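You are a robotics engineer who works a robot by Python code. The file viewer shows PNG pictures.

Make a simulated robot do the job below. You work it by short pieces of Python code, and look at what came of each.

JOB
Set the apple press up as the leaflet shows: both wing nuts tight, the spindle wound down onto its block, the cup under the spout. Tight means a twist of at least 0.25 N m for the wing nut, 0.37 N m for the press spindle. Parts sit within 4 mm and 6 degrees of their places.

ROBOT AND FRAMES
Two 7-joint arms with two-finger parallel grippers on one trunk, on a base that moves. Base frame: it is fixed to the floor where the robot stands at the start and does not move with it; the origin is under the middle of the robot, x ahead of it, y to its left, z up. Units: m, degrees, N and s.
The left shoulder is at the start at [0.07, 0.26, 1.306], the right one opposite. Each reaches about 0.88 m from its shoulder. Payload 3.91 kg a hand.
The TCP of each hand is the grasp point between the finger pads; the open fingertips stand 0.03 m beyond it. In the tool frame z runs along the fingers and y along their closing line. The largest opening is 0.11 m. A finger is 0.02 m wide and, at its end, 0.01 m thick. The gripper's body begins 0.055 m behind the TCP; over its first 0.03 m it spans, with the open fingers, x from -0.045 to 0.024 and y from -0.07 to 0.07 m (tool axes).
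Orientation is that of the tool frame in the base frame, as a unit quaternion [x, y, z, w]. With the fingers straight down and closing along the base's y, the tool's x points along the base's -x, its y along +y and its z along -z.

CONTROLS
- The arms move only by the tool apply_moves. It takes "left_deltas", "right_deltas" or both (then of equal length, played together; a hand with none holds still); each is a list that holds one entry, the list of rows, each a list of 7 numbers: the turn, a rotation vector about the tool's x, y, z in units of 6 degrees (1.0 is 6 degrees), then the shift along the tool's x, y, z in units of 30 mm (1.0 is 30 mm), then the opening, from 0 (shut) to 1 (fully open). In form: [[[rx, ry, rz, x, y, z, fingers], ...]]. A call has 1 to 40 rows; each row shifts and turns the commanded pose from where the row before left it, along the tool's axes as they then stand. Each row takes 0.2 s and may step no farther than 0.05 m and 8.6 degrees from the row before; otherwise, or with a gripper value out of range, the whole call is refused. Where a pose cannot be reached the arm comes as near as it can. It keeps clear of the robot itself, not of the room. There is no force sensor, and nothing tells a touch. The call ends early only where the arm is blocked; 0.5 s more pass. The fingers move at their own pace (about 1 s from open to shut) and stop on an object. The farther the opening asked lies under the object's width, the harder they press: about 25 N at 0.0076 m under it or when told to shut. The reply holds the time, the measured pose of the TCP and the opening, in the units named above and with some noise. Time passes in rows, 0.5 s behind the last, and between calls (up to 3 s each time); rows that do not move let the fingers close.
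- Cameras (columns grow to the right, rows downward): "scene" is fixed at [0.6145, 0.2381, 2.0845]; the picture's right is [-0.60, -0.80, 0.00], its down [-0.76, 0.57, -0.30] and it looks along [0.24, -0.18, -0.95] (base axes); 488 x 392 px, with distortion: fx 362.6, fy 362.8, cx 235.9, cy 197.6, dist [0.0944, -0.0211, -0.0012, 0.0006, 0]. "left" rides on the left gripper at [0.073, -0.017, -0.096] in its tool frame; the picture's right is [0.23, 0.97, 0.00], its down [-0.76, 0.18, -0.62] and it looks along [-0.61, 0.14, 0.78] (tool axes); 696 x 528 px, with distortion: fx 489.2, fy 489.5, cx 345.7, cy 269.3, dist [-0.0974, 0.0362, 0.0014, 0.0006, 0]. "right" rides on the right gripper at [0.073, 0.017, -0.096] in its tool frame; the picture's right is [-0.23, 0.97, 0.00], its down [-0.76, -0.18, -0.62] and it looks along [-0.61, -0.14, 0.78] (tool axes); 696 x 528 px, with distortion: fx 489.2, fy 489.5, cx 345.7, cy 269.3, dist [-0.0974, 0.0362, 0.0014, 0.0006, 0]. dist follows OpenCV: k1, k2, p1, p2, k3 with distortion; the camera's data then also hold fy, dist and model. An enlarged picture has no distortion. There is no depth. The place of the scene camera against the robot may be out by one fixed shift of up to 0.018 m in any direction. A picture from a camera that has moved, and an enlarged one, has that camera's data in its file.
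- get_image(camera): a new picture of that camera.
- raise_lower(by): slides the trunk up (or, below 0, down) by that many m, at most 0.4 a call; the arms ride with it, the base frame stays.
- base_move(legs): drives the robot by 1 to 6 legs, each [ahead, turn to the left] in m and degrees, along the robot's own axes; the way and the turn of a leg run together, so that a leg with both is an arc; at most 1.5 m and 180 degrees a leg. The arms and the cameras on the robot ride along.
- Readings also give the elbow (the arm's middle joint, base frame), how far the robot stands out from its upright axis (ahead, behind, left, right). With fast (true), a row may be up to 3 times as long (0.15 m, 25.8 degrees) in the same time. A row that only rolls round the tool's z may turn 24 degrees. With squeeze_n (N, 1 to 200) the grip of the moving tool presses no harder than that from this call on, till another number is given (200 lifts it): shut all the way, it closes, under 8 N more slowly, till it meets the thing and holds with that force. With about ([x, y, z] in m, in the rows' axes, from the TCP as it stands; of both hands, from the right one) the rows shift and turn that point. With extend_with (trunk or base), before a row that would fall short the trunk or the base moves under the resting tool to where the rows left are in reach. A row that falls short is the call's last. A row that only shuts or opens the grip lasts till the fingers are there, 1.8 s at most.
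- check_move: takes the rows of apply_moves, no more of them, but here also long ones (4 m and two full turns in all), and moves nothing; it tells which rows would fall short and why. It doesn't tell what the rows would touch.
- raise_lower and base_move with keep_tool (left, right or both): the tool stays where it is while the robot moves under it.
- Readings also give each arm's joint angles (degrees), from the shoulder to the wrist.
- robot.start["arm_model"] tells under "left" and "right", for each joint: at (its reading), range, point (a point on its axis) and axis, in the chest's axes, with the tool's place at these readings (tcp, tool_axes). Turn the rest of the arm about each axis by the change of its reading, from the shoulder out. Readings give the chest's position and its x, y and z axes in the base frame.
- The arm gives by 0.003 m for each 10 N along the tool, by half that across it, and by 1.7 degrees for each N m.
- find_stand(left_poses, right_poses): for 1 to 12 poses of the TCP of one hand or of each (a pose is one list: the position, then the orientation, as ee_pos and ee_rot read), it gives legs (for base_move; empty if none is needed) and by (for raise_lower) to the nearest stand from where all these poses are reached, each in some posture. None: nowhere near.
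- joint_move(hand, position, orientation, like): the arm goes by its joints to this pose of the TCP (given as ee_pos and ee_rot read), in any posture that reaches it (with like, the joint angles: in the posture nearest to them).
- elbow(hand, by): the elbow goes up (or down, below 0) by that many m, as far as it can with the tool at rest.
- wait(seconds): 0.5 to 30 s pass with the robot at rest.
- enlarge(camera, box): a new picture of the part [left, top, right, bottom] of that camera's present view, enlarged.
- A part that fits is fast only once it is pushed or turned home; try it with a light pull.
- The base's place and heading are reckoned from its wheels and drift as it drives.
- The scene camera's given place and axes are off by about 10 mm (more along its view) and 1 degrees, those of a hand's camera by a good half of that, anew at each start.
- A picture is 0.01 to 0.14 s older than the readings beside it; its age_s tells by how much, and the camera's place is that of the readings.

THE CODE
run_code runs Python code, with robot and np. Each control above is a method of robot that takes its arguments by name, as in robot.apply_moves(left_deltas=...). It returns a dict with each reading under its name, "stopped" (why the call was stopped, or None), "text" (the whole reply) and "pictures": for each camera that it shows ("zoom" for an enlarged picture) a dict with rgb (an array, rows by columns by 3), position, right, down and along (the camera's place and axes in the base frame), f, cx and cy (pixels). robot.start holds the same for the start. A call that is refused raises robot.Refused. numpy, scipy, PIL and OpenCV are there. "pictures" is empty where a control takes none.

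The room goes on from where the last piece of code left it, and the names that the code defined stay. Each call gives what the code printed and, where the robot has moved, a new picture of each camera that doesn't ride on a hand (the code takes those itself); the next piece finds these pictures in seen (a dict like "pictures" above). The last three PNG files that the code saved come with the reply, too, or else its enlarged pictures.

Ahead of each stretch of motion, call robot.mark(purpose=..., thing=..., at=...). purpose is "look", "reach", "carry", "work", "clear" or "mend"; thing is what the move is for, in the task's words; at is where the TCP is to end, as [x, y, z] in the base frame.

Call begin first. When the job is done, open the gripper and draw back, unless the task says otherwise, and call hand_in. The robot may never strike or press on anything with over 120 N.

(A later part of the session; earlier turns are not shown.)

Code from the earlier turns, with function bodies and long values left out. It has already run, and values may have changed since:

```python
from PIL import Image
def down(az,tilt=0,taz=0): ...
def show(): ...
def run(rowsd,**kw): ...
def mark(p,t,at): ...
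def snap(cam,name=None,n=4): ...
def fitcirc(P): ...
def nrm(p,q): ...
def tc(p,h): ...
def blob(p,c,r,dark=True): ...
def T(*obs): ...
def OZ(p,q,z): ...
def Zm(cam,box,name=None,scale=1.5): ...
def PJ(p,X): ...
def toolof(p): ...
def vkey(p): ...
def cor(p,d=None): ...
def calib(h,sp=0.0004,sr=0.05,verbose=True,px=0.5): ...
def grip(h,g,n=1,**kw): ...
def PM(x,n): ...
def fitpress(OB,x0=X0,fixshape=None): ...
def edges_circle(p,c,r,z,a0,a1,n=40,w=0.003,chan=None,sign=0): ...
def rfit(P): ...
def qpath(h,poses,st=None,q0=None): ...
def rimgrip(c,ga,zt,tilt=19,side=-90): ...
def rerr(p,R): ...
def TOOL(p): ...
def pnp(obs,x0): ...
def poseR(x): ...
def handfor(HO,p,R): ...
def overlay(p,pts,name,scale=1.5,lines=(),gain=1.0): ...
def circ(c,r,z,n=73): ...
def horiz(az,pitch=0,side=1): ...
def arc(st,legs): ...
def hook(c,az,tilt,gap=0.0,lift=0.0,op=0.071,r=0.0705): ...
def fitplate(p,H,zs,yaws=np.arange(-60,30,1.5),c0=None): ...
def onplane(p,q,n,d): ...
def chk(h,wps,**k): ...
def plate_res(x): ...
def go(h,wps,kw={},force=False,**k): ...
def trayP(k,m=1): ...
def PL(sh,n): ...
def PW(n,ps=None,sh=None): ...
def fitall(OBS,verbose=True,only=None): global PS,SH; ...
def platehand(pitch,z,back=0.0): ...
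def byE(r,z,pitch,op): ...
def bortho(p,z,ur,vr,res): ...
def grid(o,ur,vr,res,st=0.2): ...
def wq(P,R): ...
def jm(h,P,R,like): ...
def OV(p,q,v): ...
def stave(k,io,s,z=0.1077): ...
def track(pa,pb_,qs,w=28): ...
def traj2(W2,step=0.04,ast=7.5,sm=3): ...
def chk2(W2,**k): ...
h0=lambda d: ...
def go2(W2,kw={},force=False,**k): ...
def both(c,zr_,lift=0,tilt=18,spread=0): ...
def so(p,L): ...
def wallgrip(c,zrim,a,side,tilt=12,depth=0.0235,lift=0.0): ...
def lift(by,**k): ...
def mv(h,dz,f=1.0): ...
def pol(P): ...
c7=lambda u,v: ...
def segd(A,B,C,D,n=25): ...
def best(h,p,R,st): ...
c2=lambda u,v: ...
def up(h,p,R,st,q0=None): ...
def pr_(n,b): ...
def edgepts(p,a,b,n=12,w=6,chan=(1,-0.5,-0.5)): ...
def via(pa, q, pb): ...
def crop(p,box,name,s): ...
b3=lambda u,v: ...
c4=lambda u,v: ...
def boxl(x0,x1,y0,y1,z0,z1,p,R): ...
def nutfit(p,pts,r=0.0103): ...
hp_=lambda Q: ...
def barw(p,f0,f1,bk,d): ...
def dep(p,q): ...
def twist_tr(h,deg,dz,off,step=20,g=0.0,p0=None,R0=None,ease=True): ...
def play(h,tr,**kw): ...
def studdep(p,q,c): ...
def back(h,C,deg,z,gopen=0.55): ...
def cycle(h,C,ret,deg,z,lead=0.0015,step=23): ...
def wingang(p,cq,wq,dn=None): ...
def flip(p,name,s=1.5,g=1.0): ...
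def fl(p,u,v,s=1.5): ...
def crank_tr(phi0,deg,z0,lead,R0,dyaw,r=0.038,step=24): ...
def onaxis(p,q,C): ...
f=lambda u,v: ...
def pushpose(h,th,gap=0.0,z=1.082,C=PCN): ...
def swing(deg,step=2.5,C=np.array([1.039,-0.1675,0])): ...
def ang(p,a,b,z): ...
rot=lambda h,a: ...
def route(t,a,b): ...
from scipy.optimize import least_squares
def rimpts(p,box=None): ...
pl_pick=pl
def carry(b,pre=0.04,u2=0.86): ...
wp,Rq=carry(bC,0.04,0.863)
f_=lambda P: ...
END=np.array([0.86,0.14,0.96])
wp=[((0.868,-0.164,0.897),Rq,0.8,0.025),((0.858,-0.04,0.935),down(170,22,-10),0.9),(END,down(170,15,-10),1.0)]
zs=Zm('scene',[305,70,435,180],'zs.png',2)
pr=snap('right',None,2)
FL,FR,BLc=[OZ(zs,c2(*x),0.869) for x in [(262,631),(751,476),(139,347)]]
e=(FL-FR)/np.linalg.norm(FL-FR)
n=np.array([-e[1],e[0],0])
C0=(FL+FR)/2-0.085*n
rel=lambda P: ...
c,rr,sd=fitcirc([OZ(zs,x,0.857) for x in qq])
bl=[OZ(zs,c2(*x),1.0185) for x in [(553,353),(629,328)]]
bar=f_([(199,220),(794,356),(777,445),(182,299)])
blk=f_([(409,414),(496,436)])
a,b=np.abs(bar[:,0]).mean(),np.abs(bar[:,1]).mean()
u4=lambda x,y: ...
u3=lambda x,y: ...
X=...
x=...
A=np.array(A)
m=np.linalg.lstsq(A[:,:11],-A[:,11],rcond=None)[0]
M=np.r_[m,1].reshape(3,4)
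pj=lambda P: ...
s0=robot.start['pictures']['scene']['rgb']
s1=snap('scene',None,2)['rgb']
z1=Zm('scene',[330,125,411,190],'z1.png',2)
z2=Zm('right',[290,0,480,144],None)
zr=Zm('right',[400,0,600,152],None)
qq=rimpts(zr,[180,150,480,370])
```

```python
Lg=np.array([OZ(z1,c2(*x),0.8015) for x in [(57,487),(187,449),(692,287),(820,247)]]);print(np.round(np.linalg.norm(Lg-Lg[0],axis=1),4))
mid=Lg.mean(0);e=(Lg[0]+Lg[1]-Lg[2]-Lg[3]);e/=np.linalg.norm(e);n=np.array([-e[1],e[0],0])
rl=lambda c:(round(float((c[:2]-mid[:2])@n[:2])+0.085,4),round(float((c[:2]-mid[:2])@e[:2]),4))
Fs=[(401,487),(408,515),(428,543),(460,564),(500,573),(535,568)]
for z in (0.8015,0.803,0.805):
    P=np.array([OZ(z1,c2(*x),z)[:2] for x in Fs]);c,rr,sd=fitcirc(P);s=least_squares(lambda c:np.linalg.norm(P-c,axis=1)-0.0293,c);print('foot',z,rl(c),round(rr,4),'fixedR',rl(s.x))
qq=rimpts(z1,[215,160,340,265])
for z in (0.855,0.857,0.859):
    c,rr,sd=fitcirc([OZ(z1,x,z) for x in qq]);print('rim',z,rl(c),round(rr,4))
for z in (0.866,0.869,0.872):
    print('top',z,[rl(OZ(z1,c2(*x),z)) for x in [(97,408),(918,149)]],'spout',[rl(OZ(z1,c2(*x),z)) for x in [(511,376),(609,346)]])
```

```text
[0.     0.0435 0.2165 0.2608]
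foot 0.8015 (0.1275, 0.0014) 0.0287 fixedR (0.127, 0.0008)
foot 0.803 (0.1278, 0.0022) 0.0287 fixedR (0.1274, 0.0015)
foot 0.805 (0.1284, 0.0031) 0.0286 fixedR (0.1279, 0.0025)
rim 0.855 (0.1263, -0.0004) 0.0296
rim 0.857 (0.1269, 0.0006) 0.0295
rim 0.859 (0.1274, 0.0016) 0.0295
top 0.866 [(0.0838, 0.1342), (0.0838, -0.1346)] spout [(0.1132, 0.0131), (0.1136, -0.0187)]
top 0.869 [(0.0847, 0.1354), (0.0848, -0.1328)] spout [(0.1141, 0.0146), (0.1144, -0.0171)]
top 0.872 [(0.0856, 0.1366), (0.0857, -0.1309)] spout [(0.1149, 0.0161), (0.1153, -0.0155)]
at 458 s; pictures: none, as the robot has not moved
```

```python
TG1=np.array([0.9165,-0.1763,0.841])
wp=[((0.858,-0.04,0.935),down(170,22,-10),0.85),((0.872,-0.165,0.895),Rq,0.8),(TG1,Rq,0.8,0.025)]
print(chk('left',wp+[(TG1+[0.003,0,0],Rq,0.8),((0.868,-0.164,0.897),Rq,0.8,0.025)]))
mark('mend','cup',TG1)
r=go('left',wp)
show();pl=snap('left',None,2);flip(pl,'l0.png',g=1.2)
print('cup now',fitcirc([OZ(pl,x,0.8575) for x in rimpts(pl,[200,220,530,380])[::4]]))
qa=rimpts(pl,[200,220,530,380]);qb=rimpts(pl_pick,[200,220,530,380]);print(qa.min(0),qa.max(0),qb.min(0),qb.max(0))
```

```text
(16, 'every row is in reach')
err mm [2.  1.6 0.7] deg [-0.01  0.12  0.22] open 0.0885
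left [ 0.9185 -0.1747  0.8417] az 165.23 z [ 0.4067 -0.108  -0.9071] open 0.0885 [35.4, 1.2, -80.8, 74.4, -33.9, -70.3, 110.4] elbow [0.83 0.13 1.11]
right [ 0.8786 -0.3993  1.0516] az -123.83 z [ 0.3217  0.4739 -0.8197] open 0.0873 [83.7, 62.5, -115.3, 117.6, -29.7, -4.8, 67.7] elbow [ 0.64 -0.66  1.38]
stand [  0.495   -0.039  -11.65     1.4142] t 461.2 stopped None
cup now (array([ 0.9173, -0.1728]), np.float64(0.02910000935871242), np.float64(0.0009473823313152017))
[220. 302.] [478. 358.] [220. 252.] [498. 365.]
at 461 s; pictures: scene, l0.png
```

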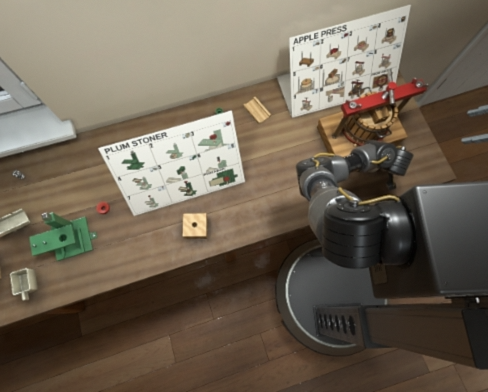

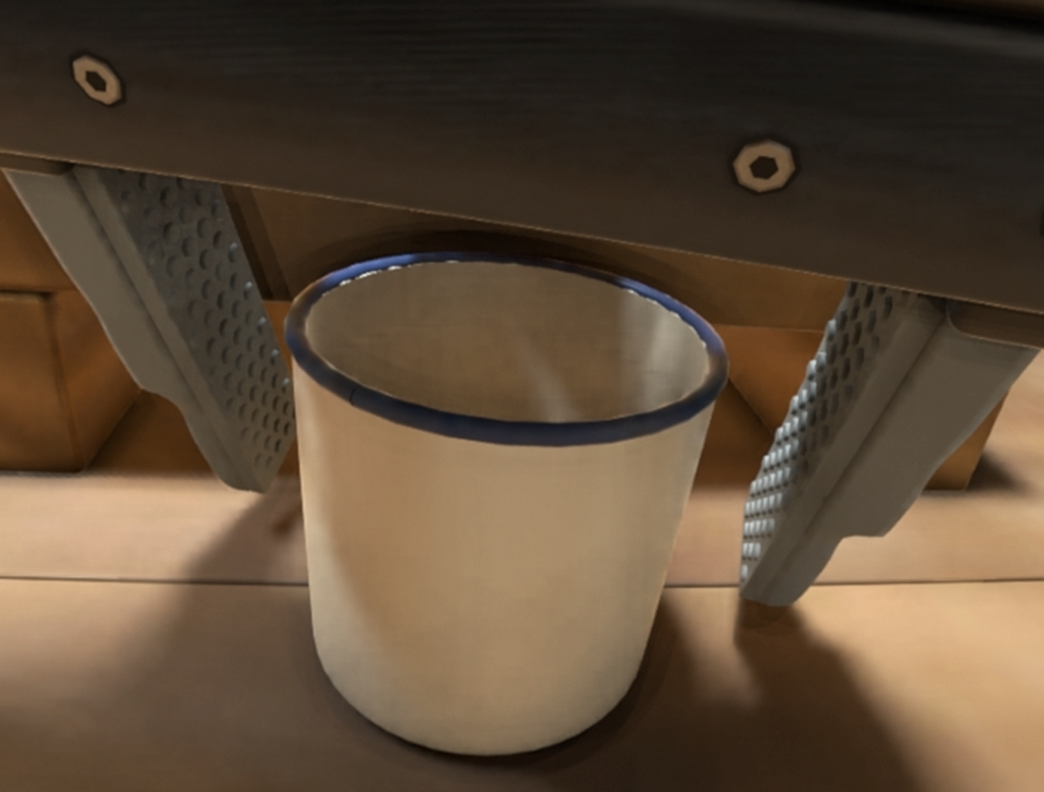

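```python
TG2=TG1+[0.0024,-0.0015,-0.0002]
mark('mend','cup',TG2)
r=run({'left':[[0,0,0,0,0,0,0.0]]},squeeze_n=15)
r=go('left',[(TG2+[0,0,0.0012],Rq,0.0,0.003),(TG2,Rq,0.0,0.003)],sm=1)
zr=Zm('right',[400,0,600,152],None);flip(zr,'zr.png',g=1.4)
qq=rimpts(zr,[170,180,330,370]);P=np.array([OZ(zr,x,0.857)[:2] for x in qq[::2]]);print(len(qq),fitcirc(P),least_squares(lambda c:np.linalg.norm(P-c,axis=1)-0.0295,[0.915,-0.17]).x)
pl=snap('left',None,2);flip(pl,'l0.png',g=1.2);show()
```

```text
err mm [1.2 2.9 1.1] deg [-0.11 -0.11  0.21] open 0.058
781 (array([ 0.9222, -0.1812]), np.float64(0.01880151525781231), np.float64(0.0007729534543830504)) [ 0.9175 -0.1709]
left [ 0.9201 -0.1749  0.8419] az 165.24 z [ 0.4103 -0.1097 -0.9053] open 0.058 [35.7, 0.9, -81.3, 73.9, -33.1, -70.1, 110.2] elbow [0.83 0.13 1.11]
right [ 0.8785 -0.399   1.0519] az -123.83 z [ 0.3217  0.4739 -0.8197] open 0.0873 [83.7, 62.5, -115.3, 117.6, -29.7, -4.8, 67.6] elbow [ 0.64 -0.66  1.38]
stand [  0.495   -0.039  -11.65     1.4139] t 464.1 stopped None
at 464 s; pictures: scene, zr.png, l0.png
```

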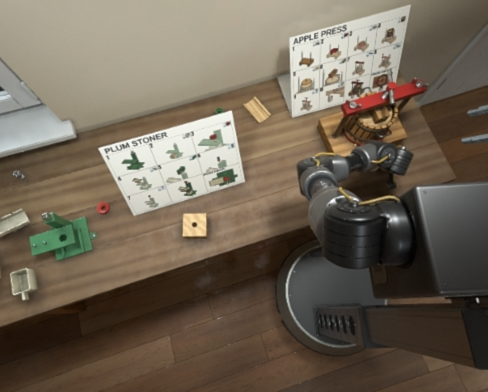

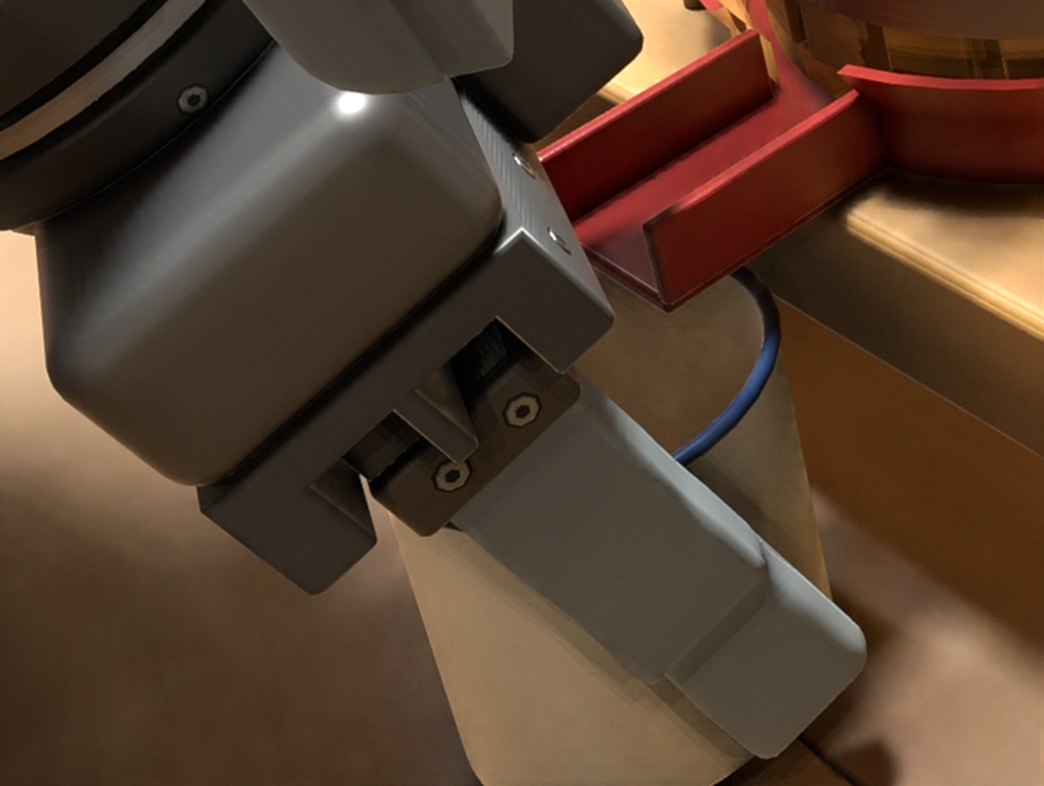

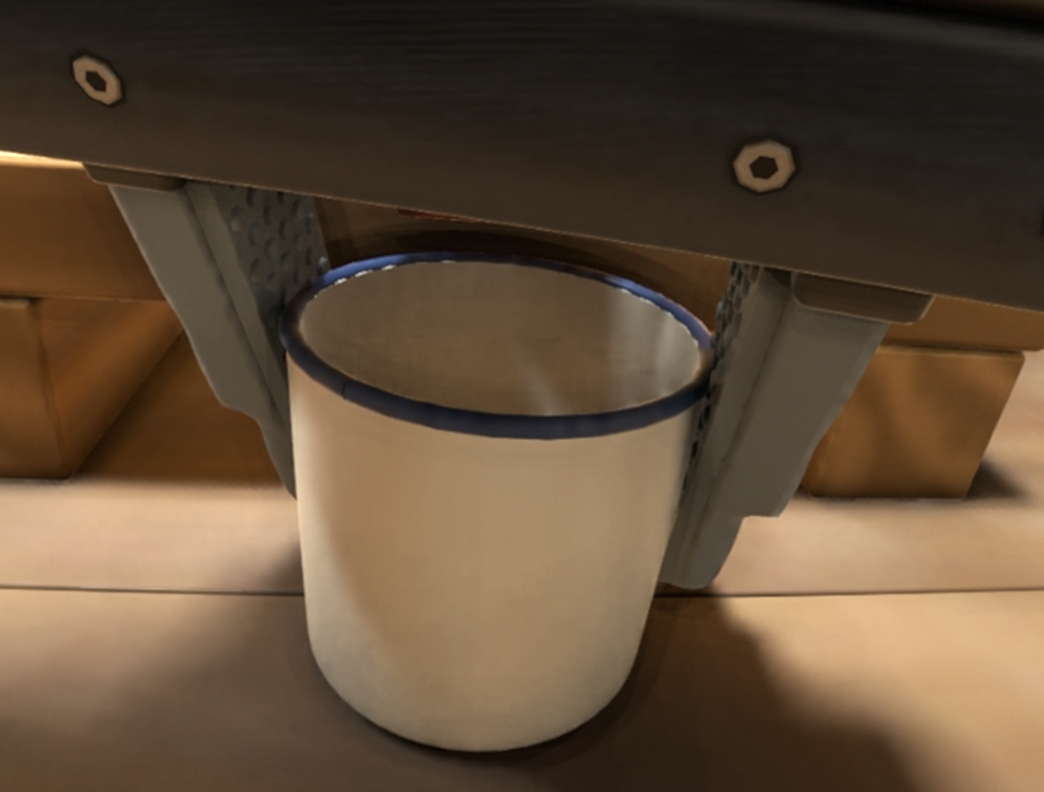

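```python
mark('clear','cup',END)
wp=[((0.870,-0.165,0.897),Rq,0.8,0.025),((0.858,-0.04,0.935),down(170,22,-10),0.9),(END,down(170,15,-10),1.0)]
r=run({'left':[[0,0,0,0,0,0,0.8]]},squeeze_n=200)
r=go('left',wp)
show()
z1=Zm('scene',[330,125,411,190],'z1.png',2)
qq=rimpts(z1,[215,160,340,265]);c,rr,sd=fitcirc([OZ(z1,x,0.857) for x in qq]);print('scene: front,left',rl(c),round(rr,4))
zr=Zm('right',[400,0,600,152],None)
qq=rimpts(zr,[170,150,480,370]);print('right',fitcirc([OZ(zr,x,0.857) for x in qq[::5]]))
zs=Zm('scene',[305,70,435,180],'zs.png',2)
pr=snap('right',None,2);flip(pr,'r0.png',g=1.2)
```

```text
err mm [ 0.4  0.1 -0.2] deg [-0.13 -0.08 -0.05] open 0.1093
left [0.8604 0.1401 0.9598] az 169.98 z [ 0.2562 -0.0474 -0.9655] open 0.1093 [-18.2, -7.8, 7.8, 133.0, -16.0, -99.2, 6.5] elbow [0.52 0.17 1.05]
right [ 0.8788 -0.3993  1.0516] az -123.83 z [ 0.3217  0.4739 -0.8197] open 0.0873 [83.8, 62.5, -115.3, 117.7, -29.8, -4.8, 67.7] elbow [ 0.64 -0.66  1.38]
stand [  0.495   -0.039  -11.65     1.4136] t 468.2 stopped None
scene: front,left (0.1237, -0.0003) 0.0295
right (array([ 0.9172, -0.1711]), np.float64(0.02948618939237711), np.float64(0.0006886094925335084))
at 468 s; pictures: scene, z1.png, zs.png, r0.png
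```

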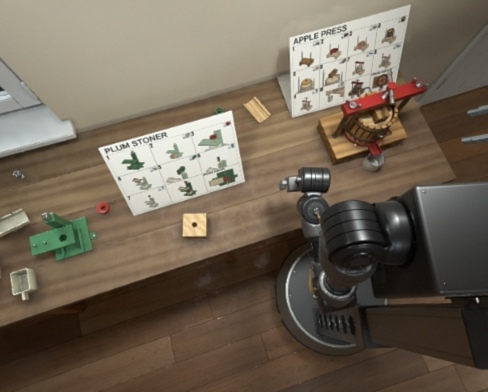

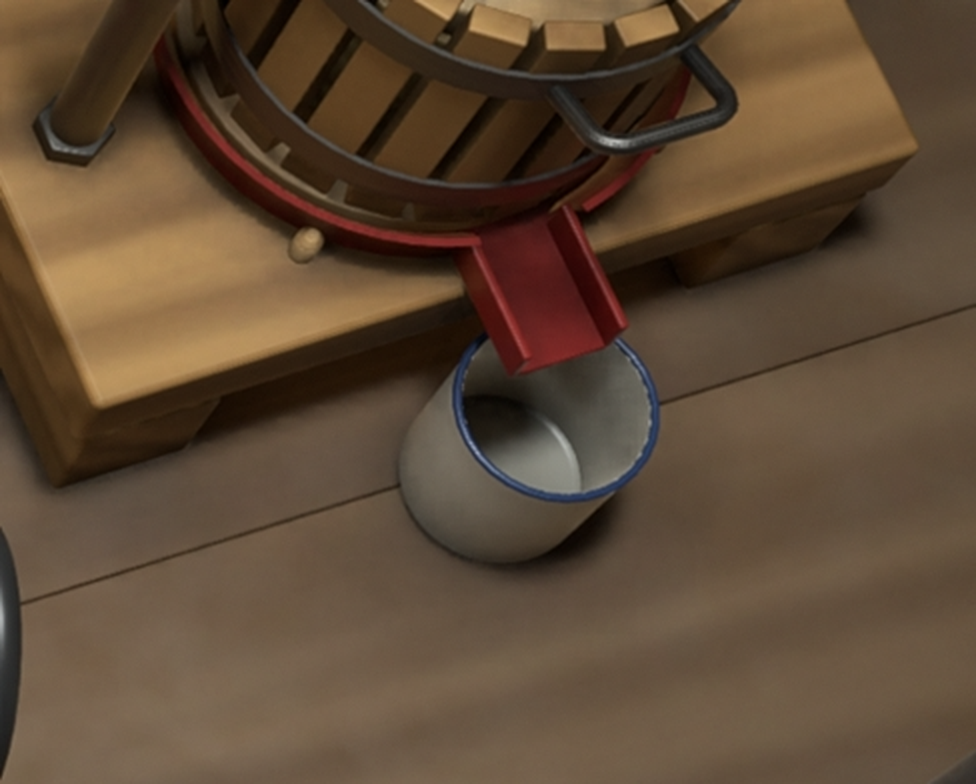

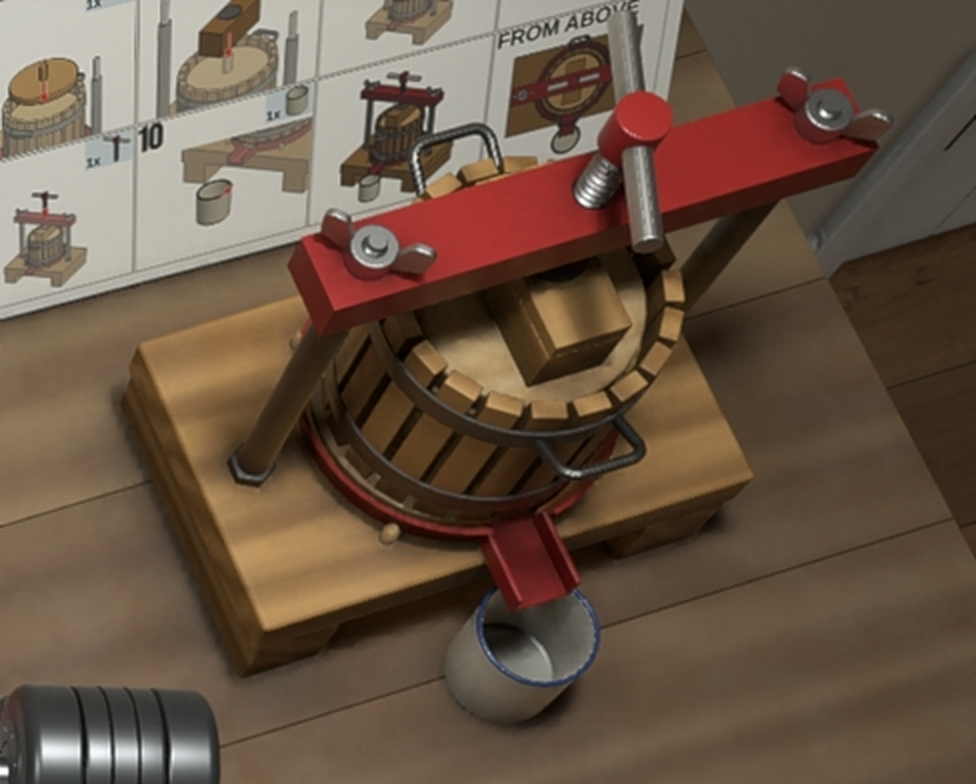

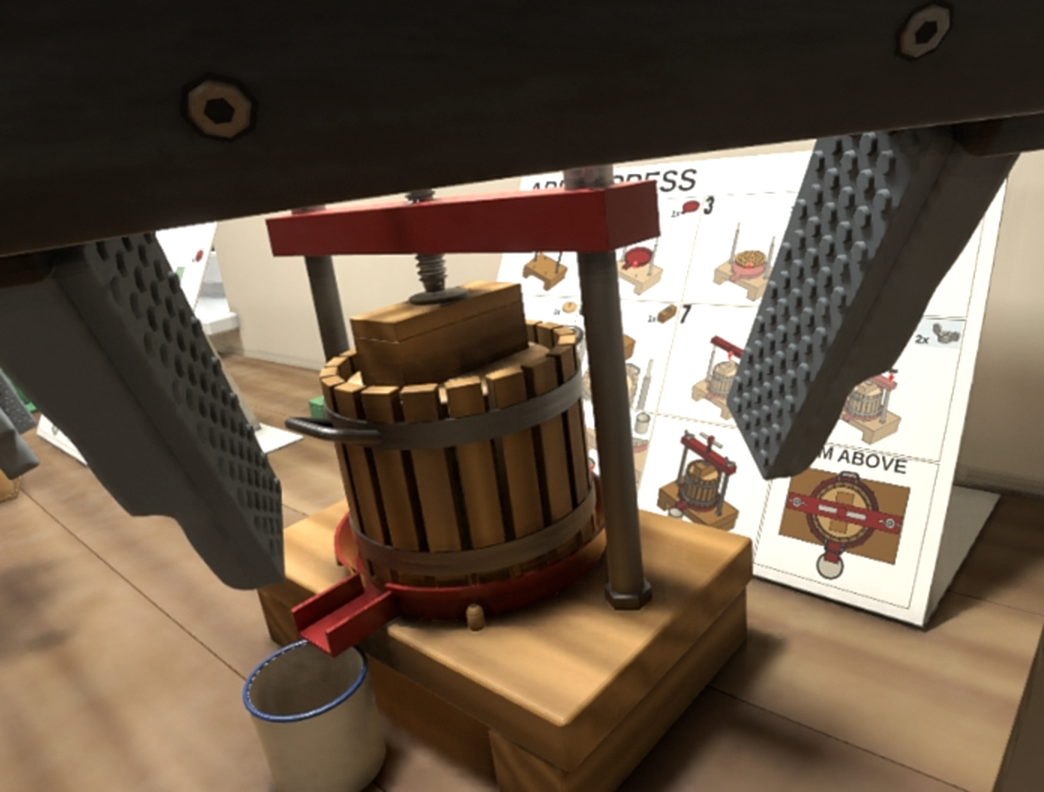

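```python
A=OZ(zs,c2(607,467),0.98);B=OZ(zs,c2(453,134),0.98);d=A-B
print('basket handles',rl(A),rl(B),'yaw %.1f'%np.degrees(np.arctan2(d@e,d@n)))
A,B=[OZ(zs,c2(*x),1.0185) for x in [(553,353),(629,328)]];d=A-B;print('block',rl(A),rl(B),'yaw %.1f'%np.degrees(np.arctan2(d@n,d@e)))
A,B=[OZ(z1,c2(*x),0.870) for x in [(511,376),(609,346)]];print('spout',rl((A+B)/2))
```

```text
basket handles (0.0932, -0.0013) (-0.0922, -0.0061) yaw 1.5
block (0.0463, 0.0196) (0.0456, -0.0184) yaw 1.1
spout (0.1145, -0.0008)
at 468 s; pictures: none, as the robot has not moved
```

Request:
hand_in()

```text
Handed in.
```

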